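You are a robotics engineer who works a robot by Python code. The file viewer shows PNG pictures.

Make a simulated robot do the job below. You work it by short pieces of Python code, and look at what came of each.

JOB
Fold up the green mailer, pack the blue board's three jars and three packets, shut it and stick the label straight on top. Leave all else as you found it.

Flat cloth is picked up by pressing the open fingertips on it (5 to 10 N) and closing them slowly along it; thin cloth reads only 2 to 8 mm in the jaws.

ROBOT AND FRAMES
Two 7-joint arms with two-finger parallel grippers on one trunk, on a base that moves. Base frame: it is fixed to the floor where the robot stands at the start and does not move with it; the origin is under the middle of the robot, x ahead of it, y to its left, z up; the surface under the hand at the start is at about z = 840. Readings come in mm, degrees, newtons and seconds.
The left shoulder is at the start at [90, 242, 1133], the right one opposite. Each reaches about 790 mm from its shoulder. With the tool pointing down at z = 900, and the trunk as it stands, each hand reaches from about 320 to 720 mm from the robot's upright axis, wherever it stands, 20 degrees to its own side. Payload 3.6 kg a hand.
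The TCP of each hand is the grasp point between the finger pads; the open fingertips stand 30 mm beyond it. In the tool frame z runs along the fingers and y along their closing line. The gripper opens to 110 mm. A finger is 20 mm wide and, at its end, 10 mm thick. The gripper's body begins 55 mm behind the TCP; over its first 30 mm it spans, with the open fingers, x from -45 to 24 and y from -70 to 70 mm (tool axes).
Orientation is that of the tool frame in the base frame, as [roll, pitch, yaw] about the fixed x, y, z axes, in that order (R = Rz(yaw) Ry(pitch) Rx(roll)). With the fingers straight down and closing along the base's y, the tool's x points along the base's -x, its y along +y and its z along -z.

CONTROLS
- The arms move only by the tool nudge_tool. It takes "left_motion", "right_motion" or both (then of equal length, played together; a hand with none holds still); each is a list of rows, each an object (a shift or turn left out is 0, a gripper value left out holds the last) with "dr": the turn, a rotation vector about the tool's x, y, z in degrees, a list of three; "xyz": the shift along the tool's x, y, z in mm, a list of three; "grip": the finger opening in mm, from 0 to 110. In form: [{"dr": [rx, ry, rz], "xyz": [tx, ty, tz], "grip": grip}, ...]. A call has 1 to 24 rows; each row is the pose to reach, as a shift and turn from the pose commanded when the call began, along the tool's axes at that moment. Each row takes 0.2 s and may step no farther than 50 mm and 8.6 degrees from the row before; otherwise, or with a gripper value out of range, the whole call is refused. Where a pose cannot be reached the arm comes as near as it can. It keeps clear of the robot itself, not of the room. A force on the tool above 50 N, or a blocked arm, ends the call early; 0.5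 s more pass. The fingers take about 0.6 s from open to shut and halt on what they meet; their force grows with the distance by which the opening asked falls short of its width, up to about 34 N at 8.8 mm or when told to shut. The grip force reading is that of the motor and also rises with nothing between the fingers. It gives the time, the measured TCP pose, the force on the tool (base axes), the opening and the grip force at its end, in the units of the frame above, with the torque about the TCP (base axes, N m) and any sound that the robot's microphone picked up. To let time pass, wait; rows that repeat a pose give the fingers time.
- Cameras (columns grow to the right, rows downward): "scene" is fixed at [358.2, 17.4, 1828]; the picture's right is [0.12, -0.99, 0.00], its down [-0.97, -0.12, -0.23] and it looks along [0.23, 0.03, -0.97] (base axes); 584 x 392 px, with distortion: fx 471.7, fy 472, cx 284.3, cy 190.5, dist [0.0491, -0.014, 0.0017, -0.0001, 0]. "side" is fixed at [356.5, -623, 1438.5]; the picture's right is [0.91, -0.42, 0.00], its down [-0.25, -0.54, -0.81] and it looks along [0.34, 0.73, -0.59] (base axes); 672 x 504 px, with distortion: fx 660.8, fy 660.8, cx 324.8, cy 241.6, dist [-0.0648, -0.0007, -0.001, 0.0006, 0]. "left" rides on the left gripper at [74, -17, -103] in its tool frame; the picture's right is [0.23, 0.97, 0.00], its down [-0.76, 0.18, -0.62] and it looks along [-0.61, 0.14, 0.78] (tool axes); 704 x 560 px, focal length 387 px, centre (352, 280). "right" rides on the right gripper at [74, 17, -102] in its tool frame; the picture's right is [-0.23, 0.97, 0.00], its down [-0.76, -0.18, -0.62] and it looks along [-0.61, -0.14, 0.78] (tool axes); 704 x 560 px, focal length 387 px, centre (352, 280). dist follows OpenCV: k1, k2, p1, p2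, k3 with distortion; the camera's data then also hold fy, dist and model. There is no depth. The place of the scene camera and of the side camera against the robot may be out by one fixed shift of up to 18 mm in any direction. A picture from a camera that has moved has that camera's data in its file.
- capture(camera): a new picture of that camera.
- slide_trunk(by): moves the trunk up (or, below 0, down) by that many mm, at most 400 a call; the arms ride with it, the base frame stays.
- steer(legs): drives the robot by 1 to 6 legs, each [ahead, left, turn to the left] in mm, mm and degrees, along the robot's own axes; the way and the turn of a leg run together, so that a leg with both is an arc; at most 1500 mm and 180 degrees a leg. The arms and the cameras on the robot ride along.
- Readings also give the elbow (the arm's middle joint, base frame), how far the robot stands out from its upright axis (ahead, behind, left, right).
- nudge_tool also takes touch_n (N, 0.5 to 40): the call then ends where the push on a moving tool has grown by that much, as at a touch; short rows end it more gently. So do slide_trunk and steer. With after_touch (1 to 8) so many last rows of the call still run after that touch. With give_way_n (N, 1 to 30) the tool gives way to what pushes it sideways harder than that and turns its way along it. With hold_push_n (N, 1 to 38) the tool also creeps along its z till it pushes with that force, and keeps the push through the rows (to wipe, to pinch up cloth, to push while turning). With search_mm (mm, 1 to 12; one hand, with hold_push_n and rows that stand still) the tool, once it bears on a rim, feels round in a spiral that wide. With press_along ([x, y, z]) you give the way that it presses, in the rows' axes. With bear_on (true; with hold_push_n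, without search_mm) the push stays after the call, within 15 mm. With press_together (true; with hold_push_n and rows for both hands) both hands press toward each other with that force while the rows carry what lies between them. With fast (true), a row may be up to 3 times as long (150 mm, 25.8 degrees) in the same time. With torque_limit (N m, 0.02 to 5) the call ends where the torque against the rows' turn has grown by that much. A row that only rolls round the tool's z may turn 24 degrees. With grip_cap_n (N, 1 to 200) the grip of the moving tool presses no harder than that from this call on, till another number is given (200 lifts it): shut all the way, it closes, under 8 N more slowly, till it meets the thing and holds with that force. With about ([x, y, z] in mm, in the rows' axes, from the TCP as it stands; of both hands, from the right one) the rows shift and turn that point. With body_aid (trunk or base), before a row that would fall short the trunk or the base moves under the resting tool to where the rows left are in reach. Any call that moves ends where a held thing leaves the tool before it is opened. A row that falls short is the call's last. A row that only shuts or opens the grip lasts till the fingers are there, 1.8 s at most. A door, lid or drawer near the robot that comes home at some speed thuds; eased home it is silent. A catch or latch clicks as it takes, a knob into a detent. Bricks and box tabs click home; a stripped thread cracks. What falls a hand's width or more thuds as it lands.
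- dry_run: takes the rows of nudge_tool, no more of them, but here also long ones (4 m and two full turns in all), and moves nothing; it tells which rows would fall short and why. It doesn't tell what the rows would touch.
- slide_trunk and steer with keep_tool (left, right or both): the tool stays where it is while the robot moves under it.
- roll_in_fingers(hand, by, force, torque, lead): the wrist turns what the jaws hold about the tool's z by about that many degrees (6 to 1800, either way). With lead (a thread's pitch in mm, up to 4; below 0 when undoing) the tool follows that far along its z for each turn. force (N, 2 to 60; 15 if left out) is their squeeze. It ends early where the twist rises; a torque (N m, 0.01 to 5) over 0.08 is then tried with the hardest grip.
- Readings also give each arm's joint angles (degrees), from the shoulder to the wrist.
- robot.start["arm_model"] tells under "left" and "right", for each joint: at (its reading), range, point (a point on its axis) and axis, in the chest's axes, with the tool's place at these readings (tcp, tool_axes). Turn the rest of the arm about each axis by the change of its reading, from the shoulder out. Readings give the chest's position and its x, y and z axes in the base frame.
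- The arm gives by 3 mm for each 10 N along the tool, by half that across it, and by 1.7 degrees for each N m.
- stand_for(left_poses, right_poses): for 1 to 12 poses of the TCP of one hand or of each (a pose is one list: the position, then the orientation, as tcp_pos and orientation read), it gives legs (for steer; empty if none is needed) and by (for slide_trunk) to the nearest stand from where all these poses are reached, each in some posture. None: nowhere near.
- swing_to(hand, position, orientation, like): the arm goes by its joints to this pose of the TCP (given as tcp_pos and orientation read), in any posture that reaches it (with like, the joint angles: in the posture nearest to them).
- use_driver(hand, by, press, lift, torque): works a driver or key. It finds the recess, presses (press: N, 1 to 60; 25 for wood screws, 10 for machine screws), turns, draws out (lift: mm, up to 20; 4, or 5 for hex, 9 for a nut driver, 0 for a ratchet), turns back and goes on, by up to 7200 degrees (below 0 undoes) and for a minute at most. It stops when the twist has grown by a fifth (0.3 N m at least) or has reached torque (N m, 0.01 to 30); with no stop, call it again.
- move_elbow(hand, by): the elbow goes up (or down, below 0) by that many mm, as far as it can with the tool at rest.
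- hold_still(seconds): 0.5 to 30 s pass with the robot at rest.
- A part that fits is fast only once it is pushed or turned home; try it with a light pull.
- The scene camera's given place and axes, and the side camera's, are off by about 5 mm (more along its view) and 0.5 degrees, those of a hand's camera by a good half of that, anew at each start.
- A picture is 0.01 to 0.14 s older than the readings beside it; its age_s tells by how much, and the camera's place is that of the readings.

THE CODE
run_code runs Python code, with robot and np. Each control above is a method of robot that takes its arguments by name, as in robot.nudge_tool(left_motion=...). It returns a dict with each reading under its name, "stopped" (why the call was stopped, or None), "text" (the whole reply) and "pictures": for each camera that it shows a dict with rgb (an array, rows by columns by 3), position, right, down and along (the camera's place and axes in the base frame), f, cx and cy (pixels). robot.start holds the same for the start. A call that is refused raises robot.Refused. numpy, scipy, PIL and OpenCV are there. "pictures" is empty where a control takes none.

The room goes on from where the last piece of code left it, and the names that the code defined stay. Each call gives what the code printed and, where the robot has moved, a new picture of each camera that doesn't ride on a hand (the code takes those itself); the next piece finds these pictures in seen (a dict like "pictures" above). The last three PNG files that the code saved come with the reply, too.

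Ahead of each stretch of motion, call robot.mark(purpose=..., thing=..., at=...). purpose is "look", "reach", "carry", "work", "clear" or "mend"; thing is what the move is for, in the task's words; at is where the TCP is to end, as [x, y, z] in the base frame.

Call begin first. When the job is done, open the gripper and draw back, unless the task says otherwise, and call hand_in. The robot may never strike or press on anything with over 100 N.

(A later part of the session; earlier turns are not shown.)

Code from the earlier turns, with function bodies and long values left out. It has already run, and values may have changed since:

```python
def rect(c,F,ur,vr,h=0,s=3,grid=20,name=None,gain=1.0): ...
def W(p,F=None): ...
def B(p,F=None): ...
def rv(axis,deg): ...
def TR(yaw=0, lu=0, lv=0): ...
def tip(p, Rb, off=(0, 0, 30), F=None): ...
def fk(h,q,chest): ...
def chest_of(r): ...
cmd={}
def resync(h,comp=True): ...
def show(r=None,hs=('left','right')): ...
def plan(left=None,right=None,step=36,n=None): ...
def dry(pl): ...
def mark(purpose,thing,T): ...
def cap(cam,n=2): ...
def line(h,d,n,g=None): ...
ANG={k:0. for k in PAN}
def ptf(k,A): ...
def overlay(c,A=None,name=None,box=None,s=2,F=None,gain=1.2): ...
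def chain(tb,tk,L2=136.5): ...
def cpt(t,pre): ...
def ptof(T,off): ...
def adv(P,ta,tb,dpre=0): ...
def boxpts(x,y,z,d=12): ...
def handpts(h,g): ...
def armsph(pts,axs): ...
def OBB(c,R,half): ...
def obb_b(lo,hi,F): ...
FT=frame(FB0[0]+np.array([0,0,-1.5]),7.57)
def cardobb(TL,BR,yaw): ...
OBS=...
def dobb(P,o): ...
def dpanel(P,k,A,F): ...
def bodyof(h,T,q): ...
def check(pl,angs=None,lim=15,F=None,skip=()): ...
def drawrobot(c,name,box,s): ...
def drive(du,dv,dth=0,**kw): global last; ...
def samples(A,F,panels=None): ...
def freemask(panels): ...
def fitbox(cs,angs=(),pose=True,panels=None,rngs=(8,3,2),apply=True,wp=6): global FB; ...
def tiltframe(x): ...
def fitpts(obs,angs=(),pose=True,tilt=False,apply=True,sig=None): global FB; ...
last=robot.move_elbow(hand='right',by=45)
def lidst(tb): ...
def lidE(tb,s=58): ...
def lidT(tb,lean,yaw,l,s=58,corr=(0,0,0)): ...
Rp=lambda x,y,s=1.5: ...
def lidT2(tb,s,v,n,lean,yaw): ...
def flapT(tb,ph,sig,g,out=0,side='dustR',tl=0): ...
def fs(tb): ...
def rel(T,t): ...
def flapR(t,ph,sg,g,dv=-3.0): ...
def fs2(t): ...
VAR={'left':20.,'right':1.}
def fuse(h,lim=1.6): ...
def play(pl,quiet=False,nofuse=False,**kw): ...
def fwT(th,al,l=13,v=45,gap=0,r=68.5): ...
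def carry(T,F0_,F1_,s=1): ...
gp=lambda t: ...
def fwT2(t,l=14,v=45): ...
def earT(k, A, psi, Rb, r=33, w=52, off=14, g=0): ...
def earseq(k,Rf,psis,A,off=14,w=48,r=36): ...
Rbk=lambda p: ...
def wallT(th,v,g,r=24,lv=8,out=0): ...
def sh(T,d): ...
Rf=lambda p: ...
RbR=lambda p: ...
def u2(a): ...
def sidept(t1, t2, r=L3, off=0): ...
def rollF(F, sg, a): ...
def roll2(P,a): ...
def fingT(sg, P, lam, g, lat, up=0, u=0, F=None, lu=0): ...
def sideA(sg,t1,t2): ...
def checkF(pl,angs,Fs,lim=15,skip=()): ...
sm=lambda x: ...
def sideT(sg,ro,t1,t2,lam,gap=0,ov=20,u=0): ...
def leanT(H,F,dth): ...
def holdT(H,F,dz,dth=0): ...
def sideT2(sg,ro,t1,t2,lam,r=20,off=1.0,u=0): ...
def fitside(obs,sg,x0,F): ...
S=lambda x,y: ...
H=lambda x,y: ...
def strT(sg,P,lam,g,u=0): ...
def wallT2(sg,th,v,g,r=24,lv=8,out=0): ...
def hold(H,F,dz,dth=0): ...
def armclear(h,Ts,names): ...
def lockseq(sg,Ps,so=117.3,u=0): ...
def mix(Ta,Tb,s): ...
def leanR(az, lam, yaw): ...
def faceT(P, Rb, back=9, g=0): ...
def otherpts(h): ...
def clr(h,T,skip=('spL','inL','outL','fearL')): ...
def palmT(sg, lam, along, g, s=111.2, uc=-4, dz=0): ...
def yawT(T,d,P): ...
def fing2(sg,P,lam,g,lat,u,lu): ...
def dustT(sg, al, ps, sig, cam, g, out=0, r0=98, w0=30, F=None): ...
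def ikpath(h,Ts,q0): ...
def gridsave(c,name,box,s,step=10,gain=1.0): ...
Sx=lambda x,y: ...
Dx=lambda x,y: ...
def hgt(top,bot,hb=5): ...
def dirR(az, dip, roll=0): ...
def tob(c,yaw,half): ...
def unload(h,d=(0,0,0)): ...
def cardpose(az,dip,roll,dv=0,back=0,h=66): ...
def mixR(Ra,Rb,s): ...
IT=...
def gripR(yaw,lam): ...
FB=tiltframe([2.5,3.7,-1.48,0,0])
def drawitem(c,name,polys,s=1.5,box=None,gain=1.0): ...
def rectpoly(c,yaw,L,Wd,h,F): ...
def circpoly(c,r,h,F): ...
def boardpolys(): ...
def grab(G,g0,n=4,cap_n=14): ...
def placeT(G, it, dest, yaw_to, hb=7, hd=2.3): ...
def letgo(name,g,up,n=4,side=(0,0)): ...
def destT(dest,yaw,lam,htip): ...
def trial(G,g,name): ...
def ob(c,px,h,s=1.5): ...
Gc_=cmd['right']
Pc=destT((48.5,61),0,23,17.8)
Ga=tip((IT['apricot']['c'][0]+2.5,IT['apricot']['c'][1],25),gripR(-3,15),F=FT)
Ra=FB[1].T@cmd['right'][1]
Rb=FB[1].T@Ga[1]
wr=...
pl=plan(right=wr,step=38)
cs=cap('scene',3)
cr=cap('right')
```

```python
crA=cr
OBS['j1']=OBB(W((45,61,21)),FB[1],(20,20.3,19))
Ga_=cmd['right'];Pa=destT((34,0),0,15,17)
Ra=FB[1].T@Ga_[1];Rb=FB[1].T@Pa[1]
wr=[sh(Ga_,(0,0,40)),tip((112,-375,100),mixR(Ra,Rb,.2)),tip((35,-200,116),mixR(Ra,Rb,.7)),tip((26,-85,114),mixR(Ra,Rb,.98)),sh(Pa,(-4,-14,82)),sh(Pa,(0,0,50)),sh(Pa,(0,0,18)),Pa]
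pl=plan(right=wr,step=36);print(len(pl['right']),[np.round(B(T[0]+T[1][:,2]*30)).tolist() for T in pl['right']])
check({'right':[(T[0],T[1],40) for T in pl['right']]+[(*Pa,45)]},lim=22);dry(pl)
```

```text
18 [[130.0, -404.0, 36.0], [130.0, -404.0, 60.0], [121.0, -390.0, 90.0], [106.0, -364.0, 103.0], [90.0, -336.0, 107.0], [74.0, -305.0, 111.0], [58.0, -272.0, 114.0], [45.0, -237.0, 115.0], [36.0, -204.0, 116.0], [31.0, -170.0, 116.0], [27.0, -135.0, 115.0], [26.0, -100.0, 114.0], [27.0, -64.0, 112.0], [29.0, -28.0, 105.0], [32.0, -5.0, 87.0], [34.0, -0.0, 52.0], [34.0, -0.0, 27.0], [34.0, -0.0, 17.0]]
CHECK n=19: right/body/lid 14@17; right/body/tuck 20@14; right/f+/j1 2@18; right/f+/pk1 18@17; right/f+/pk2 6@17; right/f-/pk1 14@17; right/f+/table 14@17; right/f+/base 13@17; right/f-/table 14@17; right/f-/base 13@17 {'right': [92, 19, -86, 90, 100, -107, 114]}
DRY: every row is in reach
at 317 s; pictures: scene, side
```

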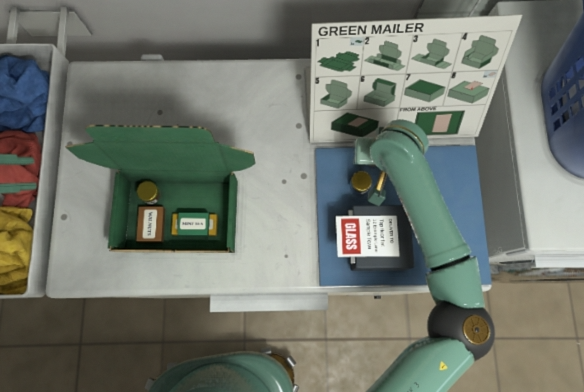

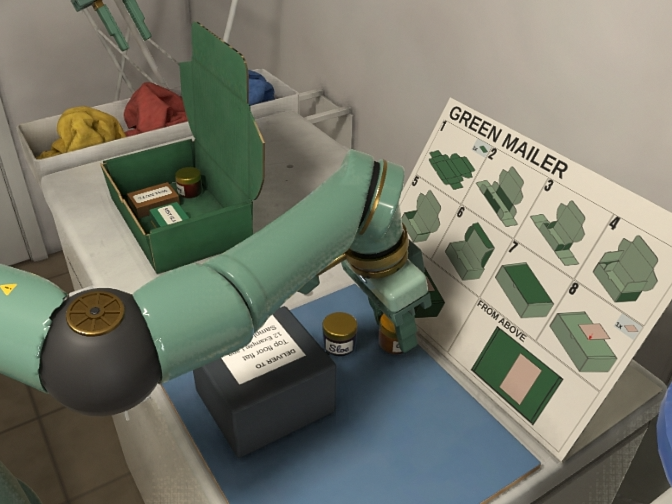

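```python
Pa=destT((35,-1),0,15,16.8)
wr=wr[:4]+[sh(Pa,(-4,-14,82)),sh(Pa,(0,-1,50)),sh(Pa,(0,0,18)),Pa]
pl=plan(right=wr,n=20);mark('carry','apricot jar',Pa);play(pl,nofuse=True)
cr=cap('right');overlay(cr,name='a.png',s=1.5,gain=1.3)
Gs=tip((IT['sloe']['c'][0]+3,IT['sloe']['c'][1]+0.5,26),gripR(0,12),F=FT)
Ra=FB[1].T@cmd['right'][1];Rb=FB[1].T@Gs[1]
wr=[(*sh(cmd['right'],(0,0,35)),46),(*sh(cmd['right'],(-4,-8,80)),46),(*tip((28,-90,106),mixR(Ra,Rb,.2)),52),(*tip((36,-190,108),mixR(Ra,Rb,.6)),58),(*tip((68,-340,95),mixR(Ra,Rb,.99)),58),(*sh(Gs,(1,0,40)),58),(*sh(Gs,(0,0,15)),58),(*Gs,58)]
pl=plan(right=wr,step=36);pl['right']=[(T[0],T[1],max(46,T[2])) for T in pl['right']];check(pl,lim=25);dry(pl);armclear('right',pl['right'],['stand','label','card','table'])
```

```text
t 321.5 stopped: None
   left tip [ 32.9 197.1 215.3] z [0.26, -0.41, -0.87] F [-0.6 -0.4 -0.3] w 30.3 gf 0.1 q [101, 36, -66, 85, 130, -104, -13] dcmd [-0.2  0.9  0.2]
   right tip [35.8  0.3 17.1] z [0.25, 0.0, -0.97] F [0.3 0.2 0.5] w 39.7 gf 12.7 q [91, 19, -85, 90, 100, -107, 113] dcmd [0.9 1.3 0.3]
   >> right joints allow a turn about the tool's z of: [60.0, -290.0] | stops so far: 1, the hardest at 76 N
CHECK n=16: right/f+/pk1 22@0; right/f+/pk2 9@0; right/f+/j1 7@0; right/f+/base 23@0; right/f-/pk1 18@0; right/f-/base 23@0; right/body/lid 14@0; right/body/tuck 21@2; right/body/dustR 21@8; right/f+/sloe 11@14; right/f-/sloe 10@15; right/f+/table 24@15; right/f+/board 19@15; right/f-/table 24@15; right/f-/board 19@15; right/body/stand 21@15 {'right': [83, 68, -73, 93, 106, -96, 61]}
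DRY: every row is in reach
right ['stand', 'label', 'card', 'table'] [ 59  65 156 143] end [59, 65, 156, 143] elbow [-242.7 -495.6  243.6]
at 322 s; pictures: scene, side, a.png
```

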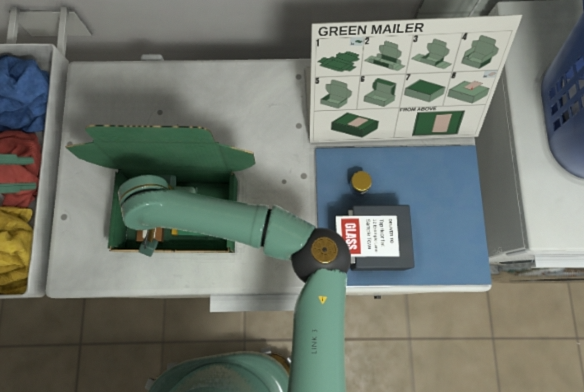

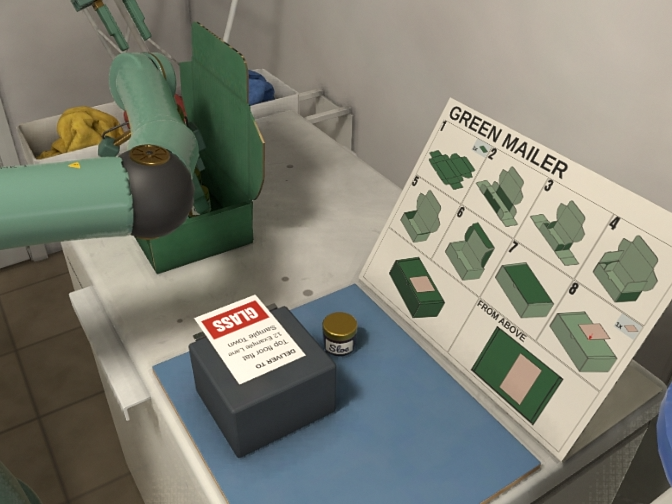

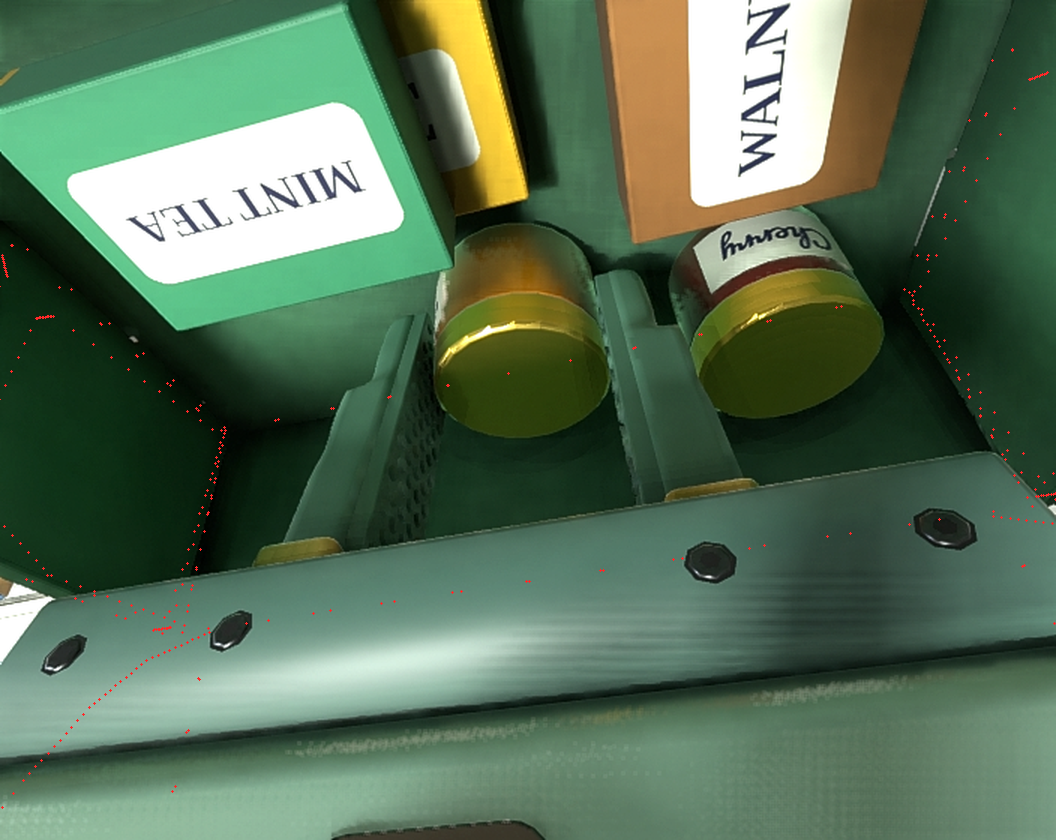

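```python
letgo('apricot jar',45,82,side=(-7,-6));show(hs=('right',))
wr=[(*tip((24,-90,106),mixR(Ra,Rb,.2)),52),(*tip((30,-195,108),mixR(Ra,Rb,.6)),58),(*tip((69,-342,95),mixR(Ra,Rb,.99)),58),(*sh(Gs,(1,0,40)),58),(*sh(Gs,(0,0,15)),58),(*Gs,58)]
pl=plan(right=wr,step=36);check(pl,lim=20);pl['right'].append((*Gs,0));print(len(pl['right']))
mark('reach','sloe jar',Gs);play(pl,nofuse=True);del OBS['sloe']
cs=cap('scene',3);rect(cs,FB,(-90,90),(-125,125),h=40,s=4,name='a.png');cr=cap('right');drawitem(cr,'b.png',boardpolys());crS=cr
```

```text
t 323.2 stopped: None
   right tip [30.4 -6.  97.9] z [0.25, 0.0, -0.97] F [-0.5  0.6  0.5] w 44.8 gf 0.0 q [101, 21, -84, 93, 113, -114, 118] dcmd [ 1.7  0.6 -0.6]
   >> right joints allow a turn about the tool's z of: [60.0, -310.0] | stops so far: 1, the hardest at 76 N
CHECK n=14: right/f+/sloe 11@12; right/f-/sloe 10@13; right/f+/board 19@13; right/f-/board 19@13 {'right': [83, 68, -73, 93, 106, -96, 61]}
15
t 327.7 stopped: None
   left tip [ 32.7 197.  215.4] z [0.25, -0.41, -0.87] F [-1.  -0.5  0.4] w 30.3 gf 0.0 q [101, 36, -66, 85, 130, -104, -13] dcmd [-0.4  0.9  0.3]
   right tip [  70.  -375.5   25.6] z [0.21, 0.01, -0.98] F [-0.4 -0.1  1.8] w 39.8 gf 12.4 q [81, 68, -70, 93, 106, -97, 60] dcmd [-1.1 -3.1 -0.4]
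   >> right joints allow a turn about the tool's z of: [110.0, -230.0] | stops so far: 1, the hardest at 76 N
at 328 s; pictures: scene, side, a.png, b.png
```

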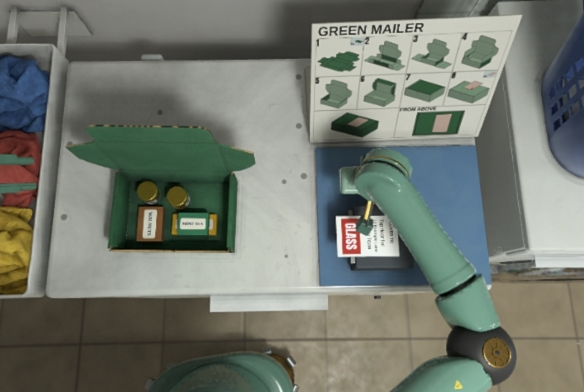

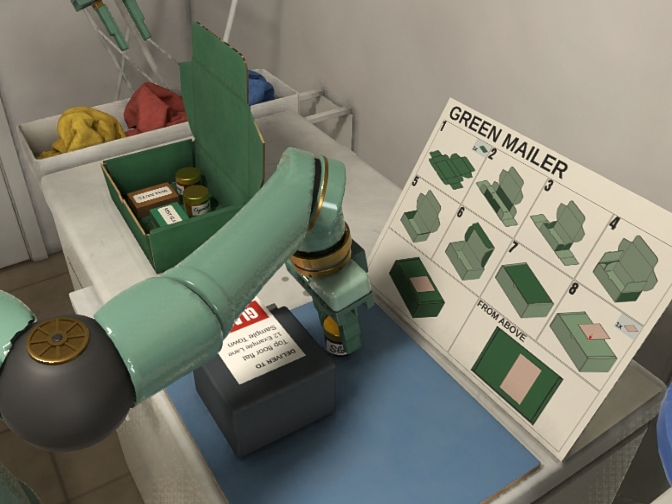

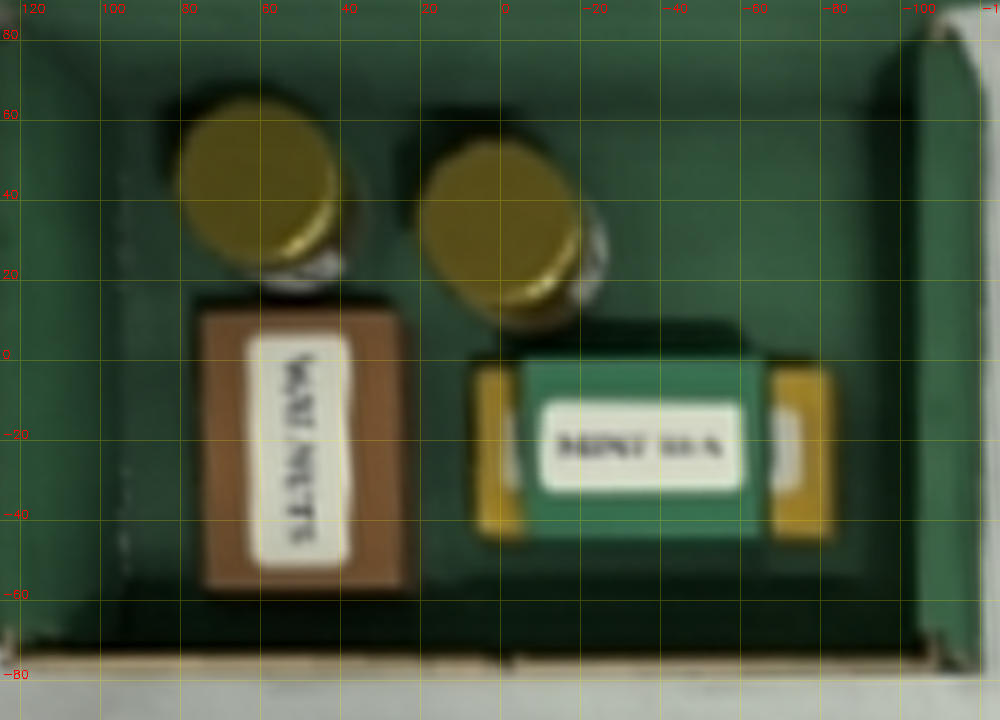

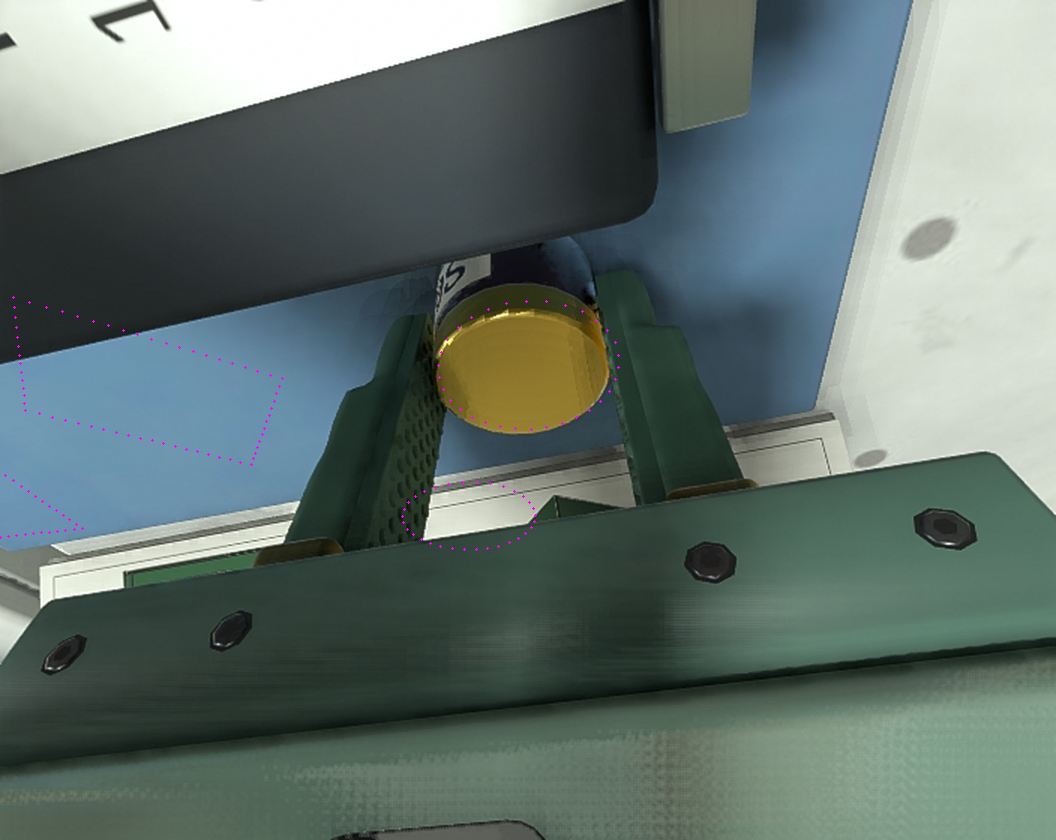

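```python
OBS['j2']=OBB(W((34.5,0.5,21)),FB[1],(20,20.3,19));fuse('right',lim=3)
Gs_=cmd['right'];Ps=destT((32.5,-61),0,12,17.3)
Ra=FB[1].T@Gs_[1];Rb=FB[1].T@Ps[1]
wr=[sh(Gs_,(0,0,40)),tip((66,-345,102),mixR(Ra,Rb,.2)),tip((30,-210,116),mixR(Ra,Rb,.7)),tip((24,-125,114),mixR(Ra,Rb,.98)),sh(Ps,(-4,-10,84)),sh(Ps,(0,0,50)),sh(Ps,(0,0,18)),Ps]
pl=plan(right=wr,step=34);print(len(pl['right']),[np.round(B(T[0]+T[1][:,2]*30)).tolist() for T in pl['right']])
check({'right':[(T[0],T[1],40) for T in pl['right']]+[(*Ps,45)]},lim=22);dry(pl)
```

```text
16 [[71.0, -374.0, 36.0], [71.0, -374.0, 59.0], [69.0, -362.0, 89.0], [64.0, -337.0, 104.0], [56.0, -309.0, 109.0], [46.0, -276.0, 113.0], [37.0, -243.0, 115.0], [30.0, -210.0, 116.0], [26.0, -178.0, 116.0], [24.0, -145.0, 115.0], [25.0, -112.0, 113.0], [28.0, -78.0, 105.0], [31.0, -63.0, 84.0], [32.0, -61.0, 50.0], [32.0, -61.0, 27.0], [32.0, -61.0, 17.0]]
CHECK n=17: right/body/tuck 15@12; right/f-/outR 12@16; right/f-/spR 7@16; right/f-/inR 7@16; right/body/lid 9@15; right/body/dustR 20@15; right/f+/j2 1@16; right/f-/bearR 11@16; right/f+/pk1 14@15; right/f-/pk1 15@15; right/f+/table 15@15; right/f+/base 14@15; right/f-/table 15@15; right/f-/base 14@15 {'right': [90, 29, -83, 97, 103, -108, 110]}
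DRY: every row is in reach
at 328 s; pictures: scene, side
```

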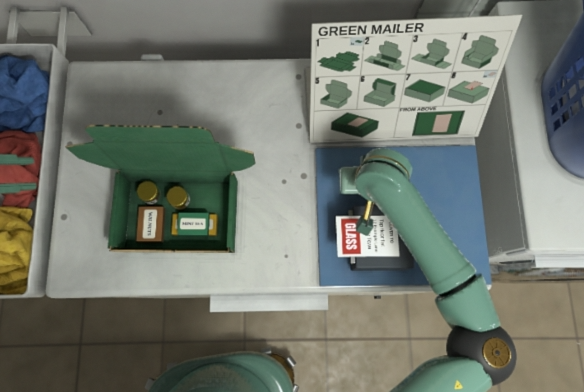

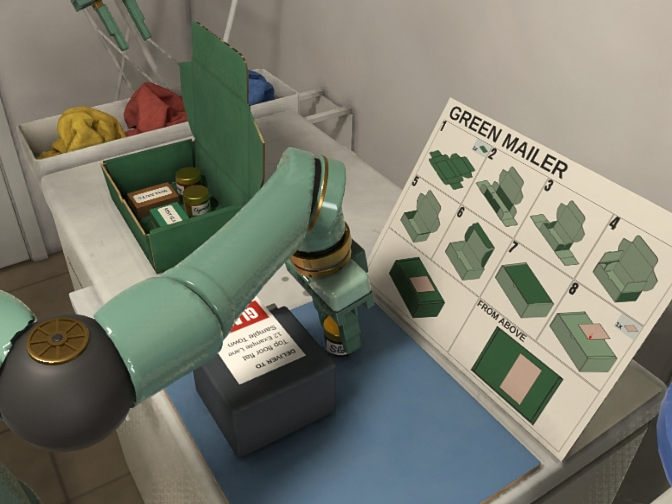

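```python
Ps=destT((32.5,-62.5),0,12,17.3)
wr=wr[:4]+[sh(Ps,(-4,-6,84)),sh(Ps,(0,0,52)),sh(Ps,(0,0,18)),Ps]
pl=plan(right=wr,n=18);mark('carry','sloe jar',Ps);play(pl,nofuse=True)
cr=cap('right');overlay(cr,name='a.png',s=1.5,gain=1.3);crP=cr
cl=cap('left');overlay(cl,name='b.png',s=1.5,gain=1.0)
```

```text
t 331.7 stopped: None
   left tip [ 32.7 197.2 215.4] z [0.26, -0.41, -0.87] F [-0.1  0.3 -0.1] w 30.3 gf 0.1 q [101, 36, -66, 85, 130, -104, -13] dcmd [-0.4  1.1  0.3]
   right tip [ 31.8 -62.9  19.9] z [0.21, 0.0, -0.98] F [1.1 1.3 3.8] w 39.8 gf 12.2 q [90, 30, -83, 97, 103, -109, 110] dcmd [-0.7 -0.4  2.6]
   >> right joints allow a turn about the tool's z of: [60.0, -290.0] | stops so far: 1, the hardest at 76 N
at 332 s; pictures: scene, side, a.png, b.png
```

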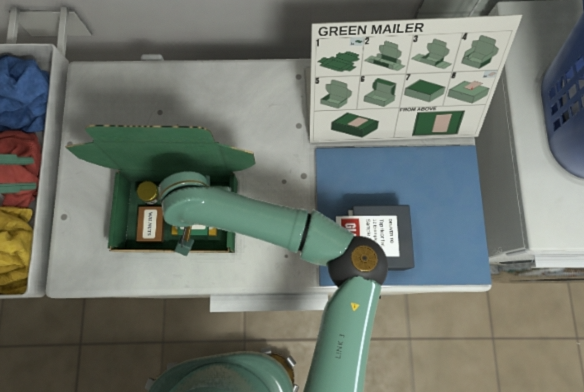

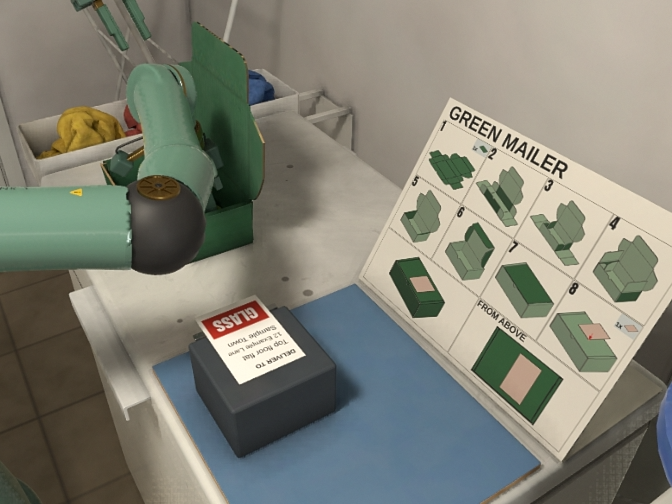

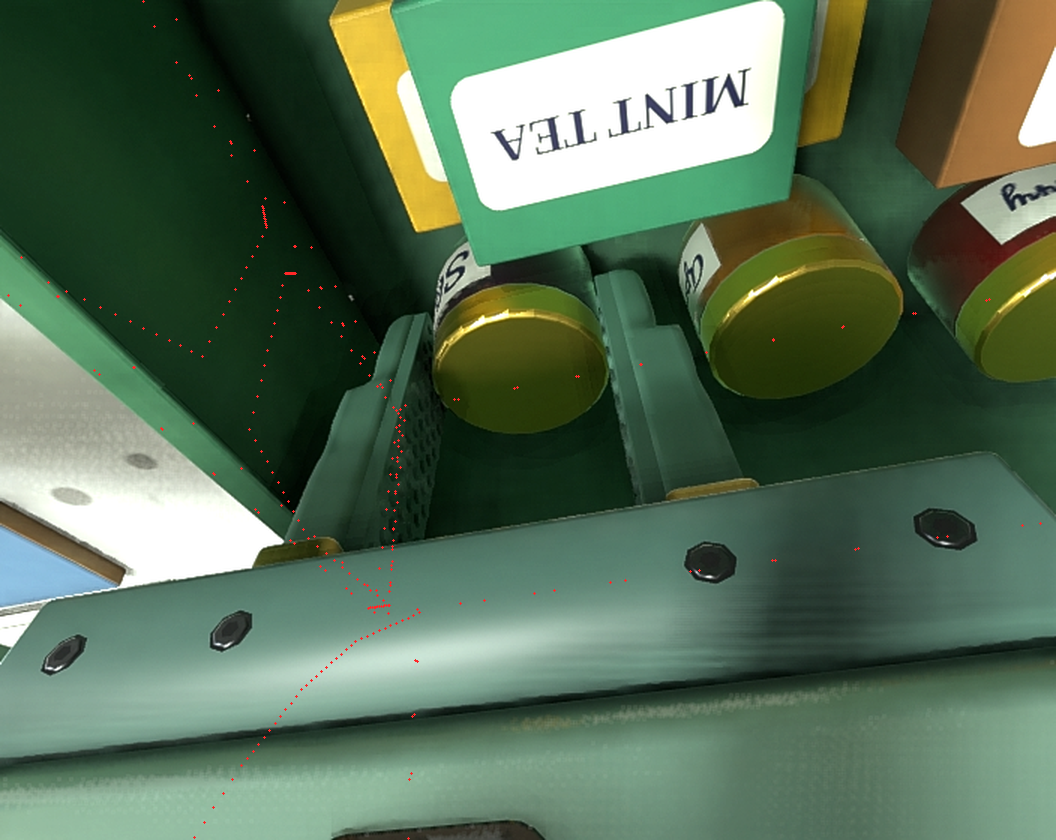

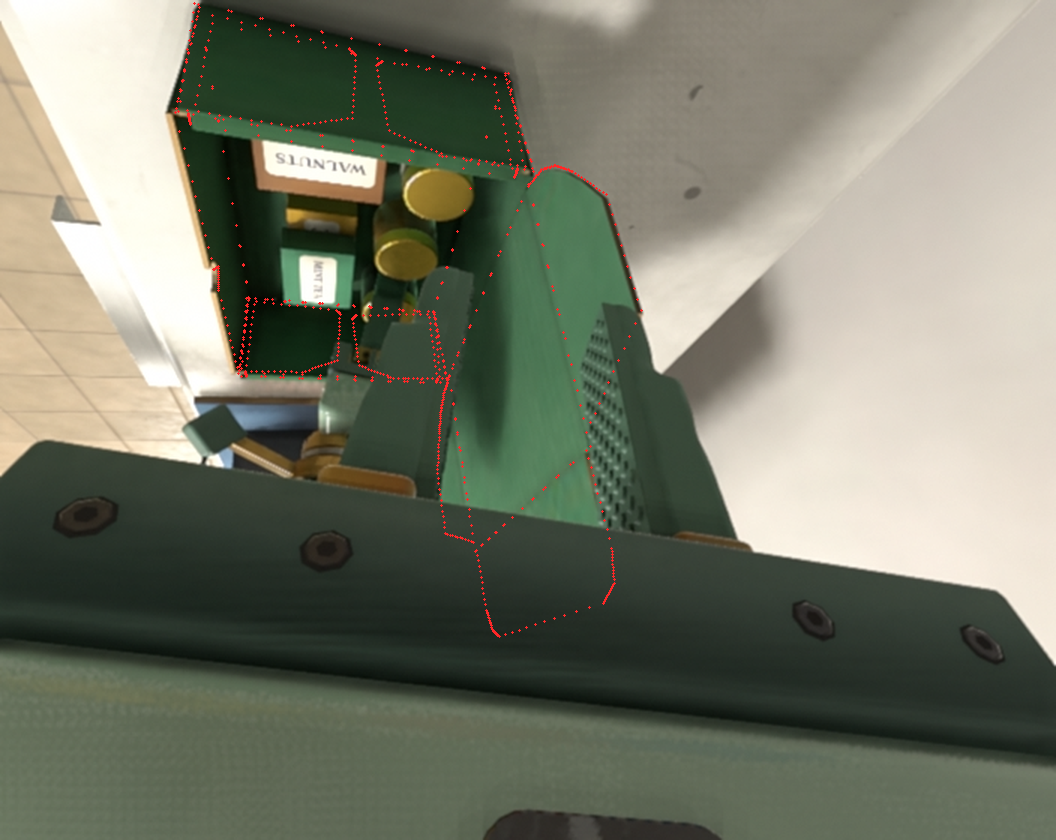

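```python
OBS['j3']=OBB(W((31,-62.5,21)),FB[1],(20,20.3,19))
R0,W0=106,38
def dT(sg,al,ps,g,out=0,psR=None,sig=60):
    T=dustT(sg,al,ps,sig,-1,g,out,R0,W0)
    if psR is not None:
        T2=dustT(sg,al,psR,sig,-1,g,out,R0,W0);P0=dustT(sg,al,ps,sig,-1,g,min(out,8),R0,W0)
        tp=P0[0]+P0[1][:,2]*30-T2[1][:,2]*max(out-8,0);T=(tp-T2[1][:,2]*30,T2[1],g)
    return T
def lidA(al,psL,psR,tk=None):
    d={'lid':90+al-ANG['back'],'dustL':psL,'dustR':psR}
    if tk is not None: d['tuck']=tk
    return d
al0=ANG['back']+ANG['lid']-90
T0=cmd['right'];up=[(*sh(T0,(0,0,35)),45),(*sh(T0,(-7,-4,85)),45)]
preR=dT(-1,al0,ANG['dustR'],28,45,12);inR=dT(-1,al0,ANG['dustR'],28,0,12)
preL=dT(1,al0,0,28,45,14);inL=dT(1,al0,0,28,0,14)
Ra=FB[1].T@T0[1];Rb=FB[1].T@preR[1]
wr=up+[(*tip((15,-120,150),mixR(Ra,Rb,.35)),38),(*tip((45,-195,205),mixR(Ra,Rb,.85)),30),(*sh(preR,(0,-15,8))[:2],28),dT(-1,al0,ANG['dustR'],28,25,12),inR]
wl=[(*sh(preL,(-6,14,3))[:2],28),dT(1,al0,0,28,25,14),inL]
plA=plan(wl,wr);nA=len(plA['left']);print(nA)
check(plA,lim=14)
seq=[(al0+ (5-al0)*sm(s),12+(93-12)*s) for s in np.linspace(0,1,14)[1:]]+[(a,93) for a in np.linspace(5,50,9)[1:]]
plB={'left':[dT(1,a,p,2) for a,p in seq],'right':[dT(-1,a,p,2) for a,p in seq]}
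full={h:plA[h]+plB[h] for h in plA};angs=[{}]*nA+[lidA(a,p,p) for a,p in seq]
check(full,angs,lim=20,skip=('dustL','dustR','j2','j3','pk1'))
for h in full:
    qs,es=ikpath(h,full[h],last[h+'_joint angles']);print(h);print(np.c_[qs,es][nA-1::3].round(0))
    armclear(h,full[h],['stand','label','basket','cloths','table','handle'])
dry(full)
```

```text
19
CHECK n=19: right/f+/j3 -12@0; right/f-/j3 -12@0; right/body/lid 10@0; right/f+/j2 13@1; right/f-/outR 12@1; right/f-/spR 7@1; right/f-/inR 7@1; left/f+/dustL 10@18; left/f-/dustL 12@18; right/f-/dustR 13@18 {'left': [102, 17, -70, 53, 137, -108, -13], 'right': [86, 41, -48, 83, 132, -118, 11]}
CHECK n=40: right/body/lid 10@0; right/f-/bearR 14@1; right/f-/outR 12@1; right/f-/spR 7@1; right/f-/inR 7@1; right/body/tuck 18@2 {'left': [94, 23, -113, 130, 35, -125, 153], 'right': [81, 35, -104, 139, 51, -158, 170]}
left
[[ 102.   17.  -70.   53.  137. -108.  -13.    0.]
 [ 102.   27.  -74.   76.  126.  -95.   10.    0.]
 [ 104.   31.  -78.   92.  112.  -87.   37.    0.]
 [ 108.   30.  -84.  101.  100.  -88.   68.    0.]
 [ 113.   25.  -90.  104.   97.  -94.   98.    0.]
 [ 112.   25.  -95.  116.   82.  -98.  120.    0.]
 [ 105.   25. -103.  129.   59. -110.  140.    0.]
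 [  94.   23. -113.  130.   35. -125.  153.    0.]]
left ['stand', 'label', 'basket', 'cloths', 'table', 'handle'] [389 372 131  94  94 177] end [389, 372, 131, 94, 94, 177] elbow [-199.   380.   232.7]
right
[[  86.   41.  -48.   83.  132. -118.   11.    0.]
 [  85.   46.  -50.   98.  121. -110.   32.    0.]
 [  86.   48.  -54.  111.  110. -108.   59.    0.]
 [  91.   46.  -62.  118.  103. -114.   89.    0.]
 [  99.   40.  -73.  119.  103. -123.  120.    0.]
 [  99.   39.  -81.  130.   94. -129.  141.    0.]
 [  93.   38.  -92.  140.   75. -144.  159.    0.]
 [  81.   35. -104.  139.   51. -158.  170.    0.]]
right ['stand', 'label', 'basket', 'cloths', 'table', 'handle'] [ 31  37 326 337  96 109] end [31, 37, 326, 338, 96, 109] elbow [-144.7 -357.4  177.3]
DRY: every row is in reach
at 332 s; pictures: scene, side
```

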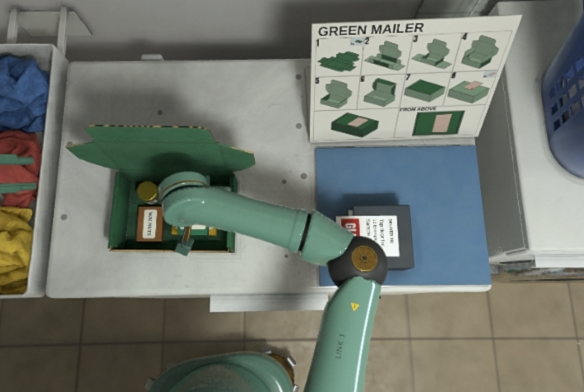

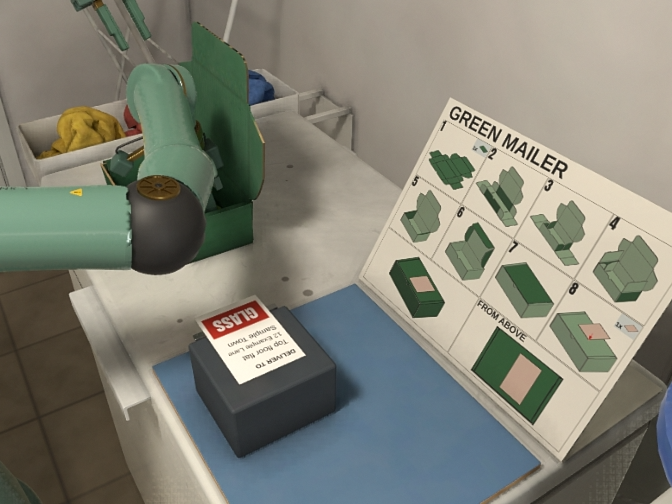

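```python
import copy
def moved(r,leg):
    x,y,hd=r['robot x, y, heading'];c=np.array([x,y,0.]);Rz=rv([0,0,1],leg[2]);d=rv([0,0,1],hd)@np.array([leg[0],leg[1],0.])
    r2={k:v for k,v in r.items() if k!='pictures'};r2['chest position']=c+d+Rz@(np.array(r['chest position'])-c);r2['chest axes']=(Rz@np.array(r['chest axes']).T).T;return r2
def strad(al,tau,lean,g=70,b=42,v=10,uh=None,off=0):
    # finger B's inner tip edge on the tuck's outer face, b from the crease; hand leans toward the robot by lean
    A=dict(ANG);A.update(lid=90+al-ANG['back'],tuck=tau);Rt,t=ptf('tuck',A);P=Rt@np.array([287.5+b,v,-1.2-off])+t
    Rb=TR(-90,-lean,0);y=Rb[:,1]*np.sign(-Rb[0,1]);return (*tip(P-y*(g/2),Rb),g)
real=last
try:
  for leg in([0,0,-7.3],[-25,0,-7.3],[-15,0,-10]):
    last=moved(real,leg);print('LEG',leg)
    for h,sg in(('left',1),('right',-1)):
        Ts=full[h]+[dT(sg,50,93,14,o) for o in(15,30,45)]
        qs,es=ikpath(h,Ts,real[h+'_joint angles']);print(h,np.c_[qs,es][[nA-1,-4,-1]].round(0).astype(int).tolist())
        if h=='right': qr=qs[-1]
        else: ql=qs[nA-1]
    Ts=[strad(50,0,-5,b=52,off=15),strad(50,62,-10),strad(58,95,5),strad(70,105,15)]
    print('strad',np.c_[ikpath('left',Ts,ql)].round(0).astype(int).tolist())
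    for roll in(90,-90):
        Ta=dT(-1,50,93,14,45);Tb=(*tip((-56,-325,88),dirR(-55,0,roll),F=FT),20);Tc=(*tip((-44,-15,84),dirR(35,5,roll)),20)
        Ts=[mix(Ta,Tb,s) for s in np.linspace(0,1,12)]+[mix(Tb,Tc,s) for s in np.linspace(0,1,12)]
        qs,es=ikpath('right',Ts,qr);print('label',roll,np.c_[qs,es][[5,11,17,23]].round(0).astype(int).tolist())
finally: last=real
```

```text
LEG [0, 0, -7.3]
left [[100, 32, -70, 67, 137, -106, -7, 0], [92, 32, -113, 136, 37, -134, 158, 0], [81, 32, -106, 142, 41, -150, 161, 7]]
right [[88, 27, -47, 73, 128, -122, 8, 0], [83, 27, -104, 133, 43, -145, 158, 0], [70, 26, -96, 140, 44, -160, 158, 0]]
strad [[120, 10, -91, 74, 154, -123, 17, 1], [112, 11, -92, 76, 150, -120, 16, 0], [109, 15, -90, 92, 128, -110, 20, 0], [105, 17, -91, 101, 112, -106, 26, 0]]
label 90 [[39, 24, -61, 137, 29, -162, 94, 0], [34, 31, -54, 122, 11, -162, 54, 0], [55, 38, -88, 133, 8, -138, 47, 0], [86, 34, -115, 130, -9, -83, 39, 0]]
label -90 [[43, 33, -77, 132, -6, -141, 170, 0], [6, -10, -15, 122, -66, -79, 170, 1], [0, 4, -30, 133, -46, -62, 153, 0], [21, 23, -46, 130, -2, -47, 138, 0]]
LEG [-25, 0, -7.3]
left [[101, 27, -70, 56, 137, -109, -12, 0], [91, 34, -110, 132, 32, -124, 150, 0], [84, 35, -106, 140, 35, -138, 153, 0]]
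right [[90, 23, -47, 63, 126, -122, 3, 0], [81, 28, -100, 129, 35, -134, 149, 0], [72, 26, -95, 136, 38, -148, 150, 0]]
strad [[119, 8, -91, 66, 154, -126, 13, 0], [112, 8, -92, 69, 150, -122, 12, 0], [108, 14, -89, 85, 127, -111, 16, 0], [104, 17, -90, 96, 112, -105, 21, 0]]
label 90 [[45, 25, -63, 133, 35, -162, 99, 0], [39, 31, -56, 117, 16, -162, 56, 0], [60, 37, -90, 129, 12, -136, 49, 0], [90, 33, -116, 126, -9, -79, 41, 0]]
label -90 [[46, 32, -77, 128, -4, -138, 170, 0], [10, -11, -13, 118, -66, -78, 170, 1], [4, 1, -28, 129, -44, -61, 151, 0], [24, 22, -45, 126, 0, -46, 136, 0]]
LEG [-15, 0, -10]
left [[100, 35, -70, 65, 137, -107, -8, 0], [90, 37, -111, 136, 34, -130, 155, 0], [80, 36, -105, 142, 38, -146, 158, 7]]
right [[91, 19, -47, 62, 125, -123, 3, 0], [82, 25, -101, 128, 35, -134, 149, 0], [73, 23, -96, 135, 37, -148, 149, 0]]
strad [[120, 13, -91, 74, 154, -124, 17, 1], [112, 14, -92, 76, 150, -121, 15, 0], [108, 19, -90, 92, 128, -111, 20, 0], [105, 21, -91, 102, 112, -106, 26, 0]]
label 90 [[46, 23, -66, 132, 35, -162, 99, 0], [40, 29, -59, 117, 15, -162, 56, 0], [62, 34, -92, 129, 12, -136, 49, 0], [92, 29, -119, 125, -8, -80, 43, 0]]
label -90 [[48, 30, -79, 127, -4, -138, 170, 0], [10, -12, -16, 117, -67, -78, 170, 1], [4, 1, -31, 129, -44, -61, 151, 0], [25, 20, -48, 125, 1, -46, 136, 0]]
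at 332 s; pictures: none, as the robot has not moved
```

```python
def strad(al,tau,lean,g=70,b=42,v=-10,off=0,yaw=90):
    A=dict(ANG);A.update(lid=90+al-ANG['back'],tuck=tau);Rt,t=ptf('tuck',A);P=Rt@np.array([287.5+b,v,-1.2-off])+t
    Rb=TR(yaw,-lean,0);y=Rb[:,1]*np.sign(-Rb[0,1]);return (*tip(P-y*(g/2),Rb),g)
try:
  for leg in([-25,0,-7.3],):
    last=moved(real,leg);print('LEG',leg);Q={}
    for h,sg in(('left',1),('right',-1)):
        Ts=full[h]+[dT(sg,50,93,14,o) for o in(15,30,45)]
        qs,es=ikpath(h,Ts,real[h+'_joint angles']);Q[h]=qs[-1]
    Ta=dT(-1,50,93,14,45);Tm=(*tip((-70,-175,185),mixR(FB[1].T@Ta[1],TR(90,5,0),.5)),40);Tb=strad(50,0,-5,b=52,off=15)
    Ts=[mix(Ta,Tm,s) for s in np.linspace(0,1,8)]+[mix(Tm,Tb,s) for s in np.linspace(0,1,8)]+[strad(50,62,-10),strad(58,95,5),strad(70,105,15)]
    print('strad',np.c_[ikpath('right',Ts,Q['right'])].round(0).astype(int)[[3,7,11,15,16,17,18]].tolist())
    for roll in(90,-90):
      for az in(-55,-45):
        Ta=dT(1,50,93,14,45);Tb=(*tip((-56,-325,88),dirR(az,0,roll),F=FT),20);Tc=(*tip((-44,-15,84),dirR(az+90,5,roll)),20)
        Ts=[mix(Ta,Tb,s) for s in np.linspace(0,1,12)]+[mix(Tb,Tc,s) for s in np.linspace(0,1,12)]
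        qs,es=ikpath('left',Ts,Q['left']);print('label',roll,az,np.c_[qs,es][[5,11,17,23]].round(0).astype(int).tolist(),[B(fk('left',qs[i],chest_of(last))[2][3]).round(0).tolist() for i in(11,23)])
finally: last=real
```

```text
LEG [-25, 0, -7.3]
strad [[93, 41, -91, 142, 54, -113, 117, 22], [106, 60, -79, 137, 95, -87, 58, 0], [113, 37, -82, 112, 121, -98, 40, 0], [117, 3, -88, 62, 153, -128, 18, 0], [110, 4, -89, 64, 149, -124, 17, 0], [106, 9, -88, 81, 127, -113, 21, 0], [103, 11, -89, 91, 112, -108, 27, 0]]
label 90 -55 [[84, 15, -100, 122, 25, -99, 165, 0], [56, -13, -77, 75, -25, -29, 170, 1], [30, -15, -63, 92, -41, -68, 170, 0], [17, -21, -48, 100, -59, -91, 170, 39]] [[-261.0, 125.0, 74.0], [-428.0, 84.0, 0.0]]
label 90 -45 [[82, 12, -100, 121, 25, -107, 168, 0], [49, -18, -73, 74, -31, -40, 170, 1], [25, -21, -60, 88, -50, -71, 170, 12], [19, -21, -48, 99, -57, -98, 170, 67]] [[-293.0, 97.0, 57.0], [-416.0, 85.0, 3.0]]
label -90 -55 [[100, -1, -129, 115, 25, -127, 131, 0], [98, -21, -126, 75, -11, -59, 62, 1], [81, -11, -108, 92, 19, -114, 51, 0], [50, -10, -75, 88, 15, -160, 56, 0]] [[-194.0, 89.0, 247.0], [-281.0, 138.0, 49.0]]
label -90 -45 [[98, -1, -125, 114, 31, -131, 129, 0], [89, -21, -116, 74, -4, -68, 47, 1], [67, -15, -97, 84, 10, -119, 42, 0], [45, -19, -66, 77, -1, -156, 52, 0]] [[-202.0, 86.0, 207.0], [-305.0, 94.0, 49.0]]
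at 332 s; pictures: none, as the robot has not moved
```

```python
letgo('sloe jar',45,88,side=(-8,-3));show(hs=('right',))
mark('reach','mailer dust flaps',inR)
last=robot.steer(legs=[[-25,0,-7.3]],keep_tool='left')
for h in ('left','right'): resync(h,False);VAR[h]=1.5
print(last['robot x, y, heading'],B(list(last['robot x, y, heading'][:2])+[0],FT));show()
cs=cap('scene',3);cd=cap('side',3);cl=cap('left');cr=cap('right')
rect(cs,FB,(-90,90),(-125,125),h=40,s=4,name='a.png');overlay(cl,name='b.png',s=1.5,gain=1.0);overlay(cr,name='c.png',s=1.5,gain=1.0)
```

```text
t 333.8 stopped: None
   right tip [ 22.  -64.8 105.5] z [0.21, 0.0, -0.98] F [ 0.2  0.6 -0.6] w 45.4 gf 0.1 q [102, 31, -83, 100, 118, -116, 116] dcmd [-1.8  0.4  0.1]
   >> right joints allow a turn about the tool's z of: [90.0, -310.0] | stops so far: 1, the hardest at 76 N
[-45.9, 165.4, 7.6] [-561.1   -5.8 -851.8]
t 335.5 stopped: None
   left tip [ 32.  198.4 215.3] z [0.25, -0.41, -0.88] F [-0.6 -0.   0.2] w 30.3 gf 0.0 q [101, 46, -65, 86, 131, -106, -13] dcmd [0. 0. 0.]
   right tip [ -10.7 -137.5  105.3] z [0.21, -0.02, -0.98] F [ 0.2 -0.1 -0.6] w 45.4 gf 0.0 q [101, 31, -83, 100, 118, -116, 116] dcmd [0. 0. 0.]
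   >> stops so far: 1, the hardest at 76 N
at 336 s; pictures: scene, side, a.png, b.png, c.png
```

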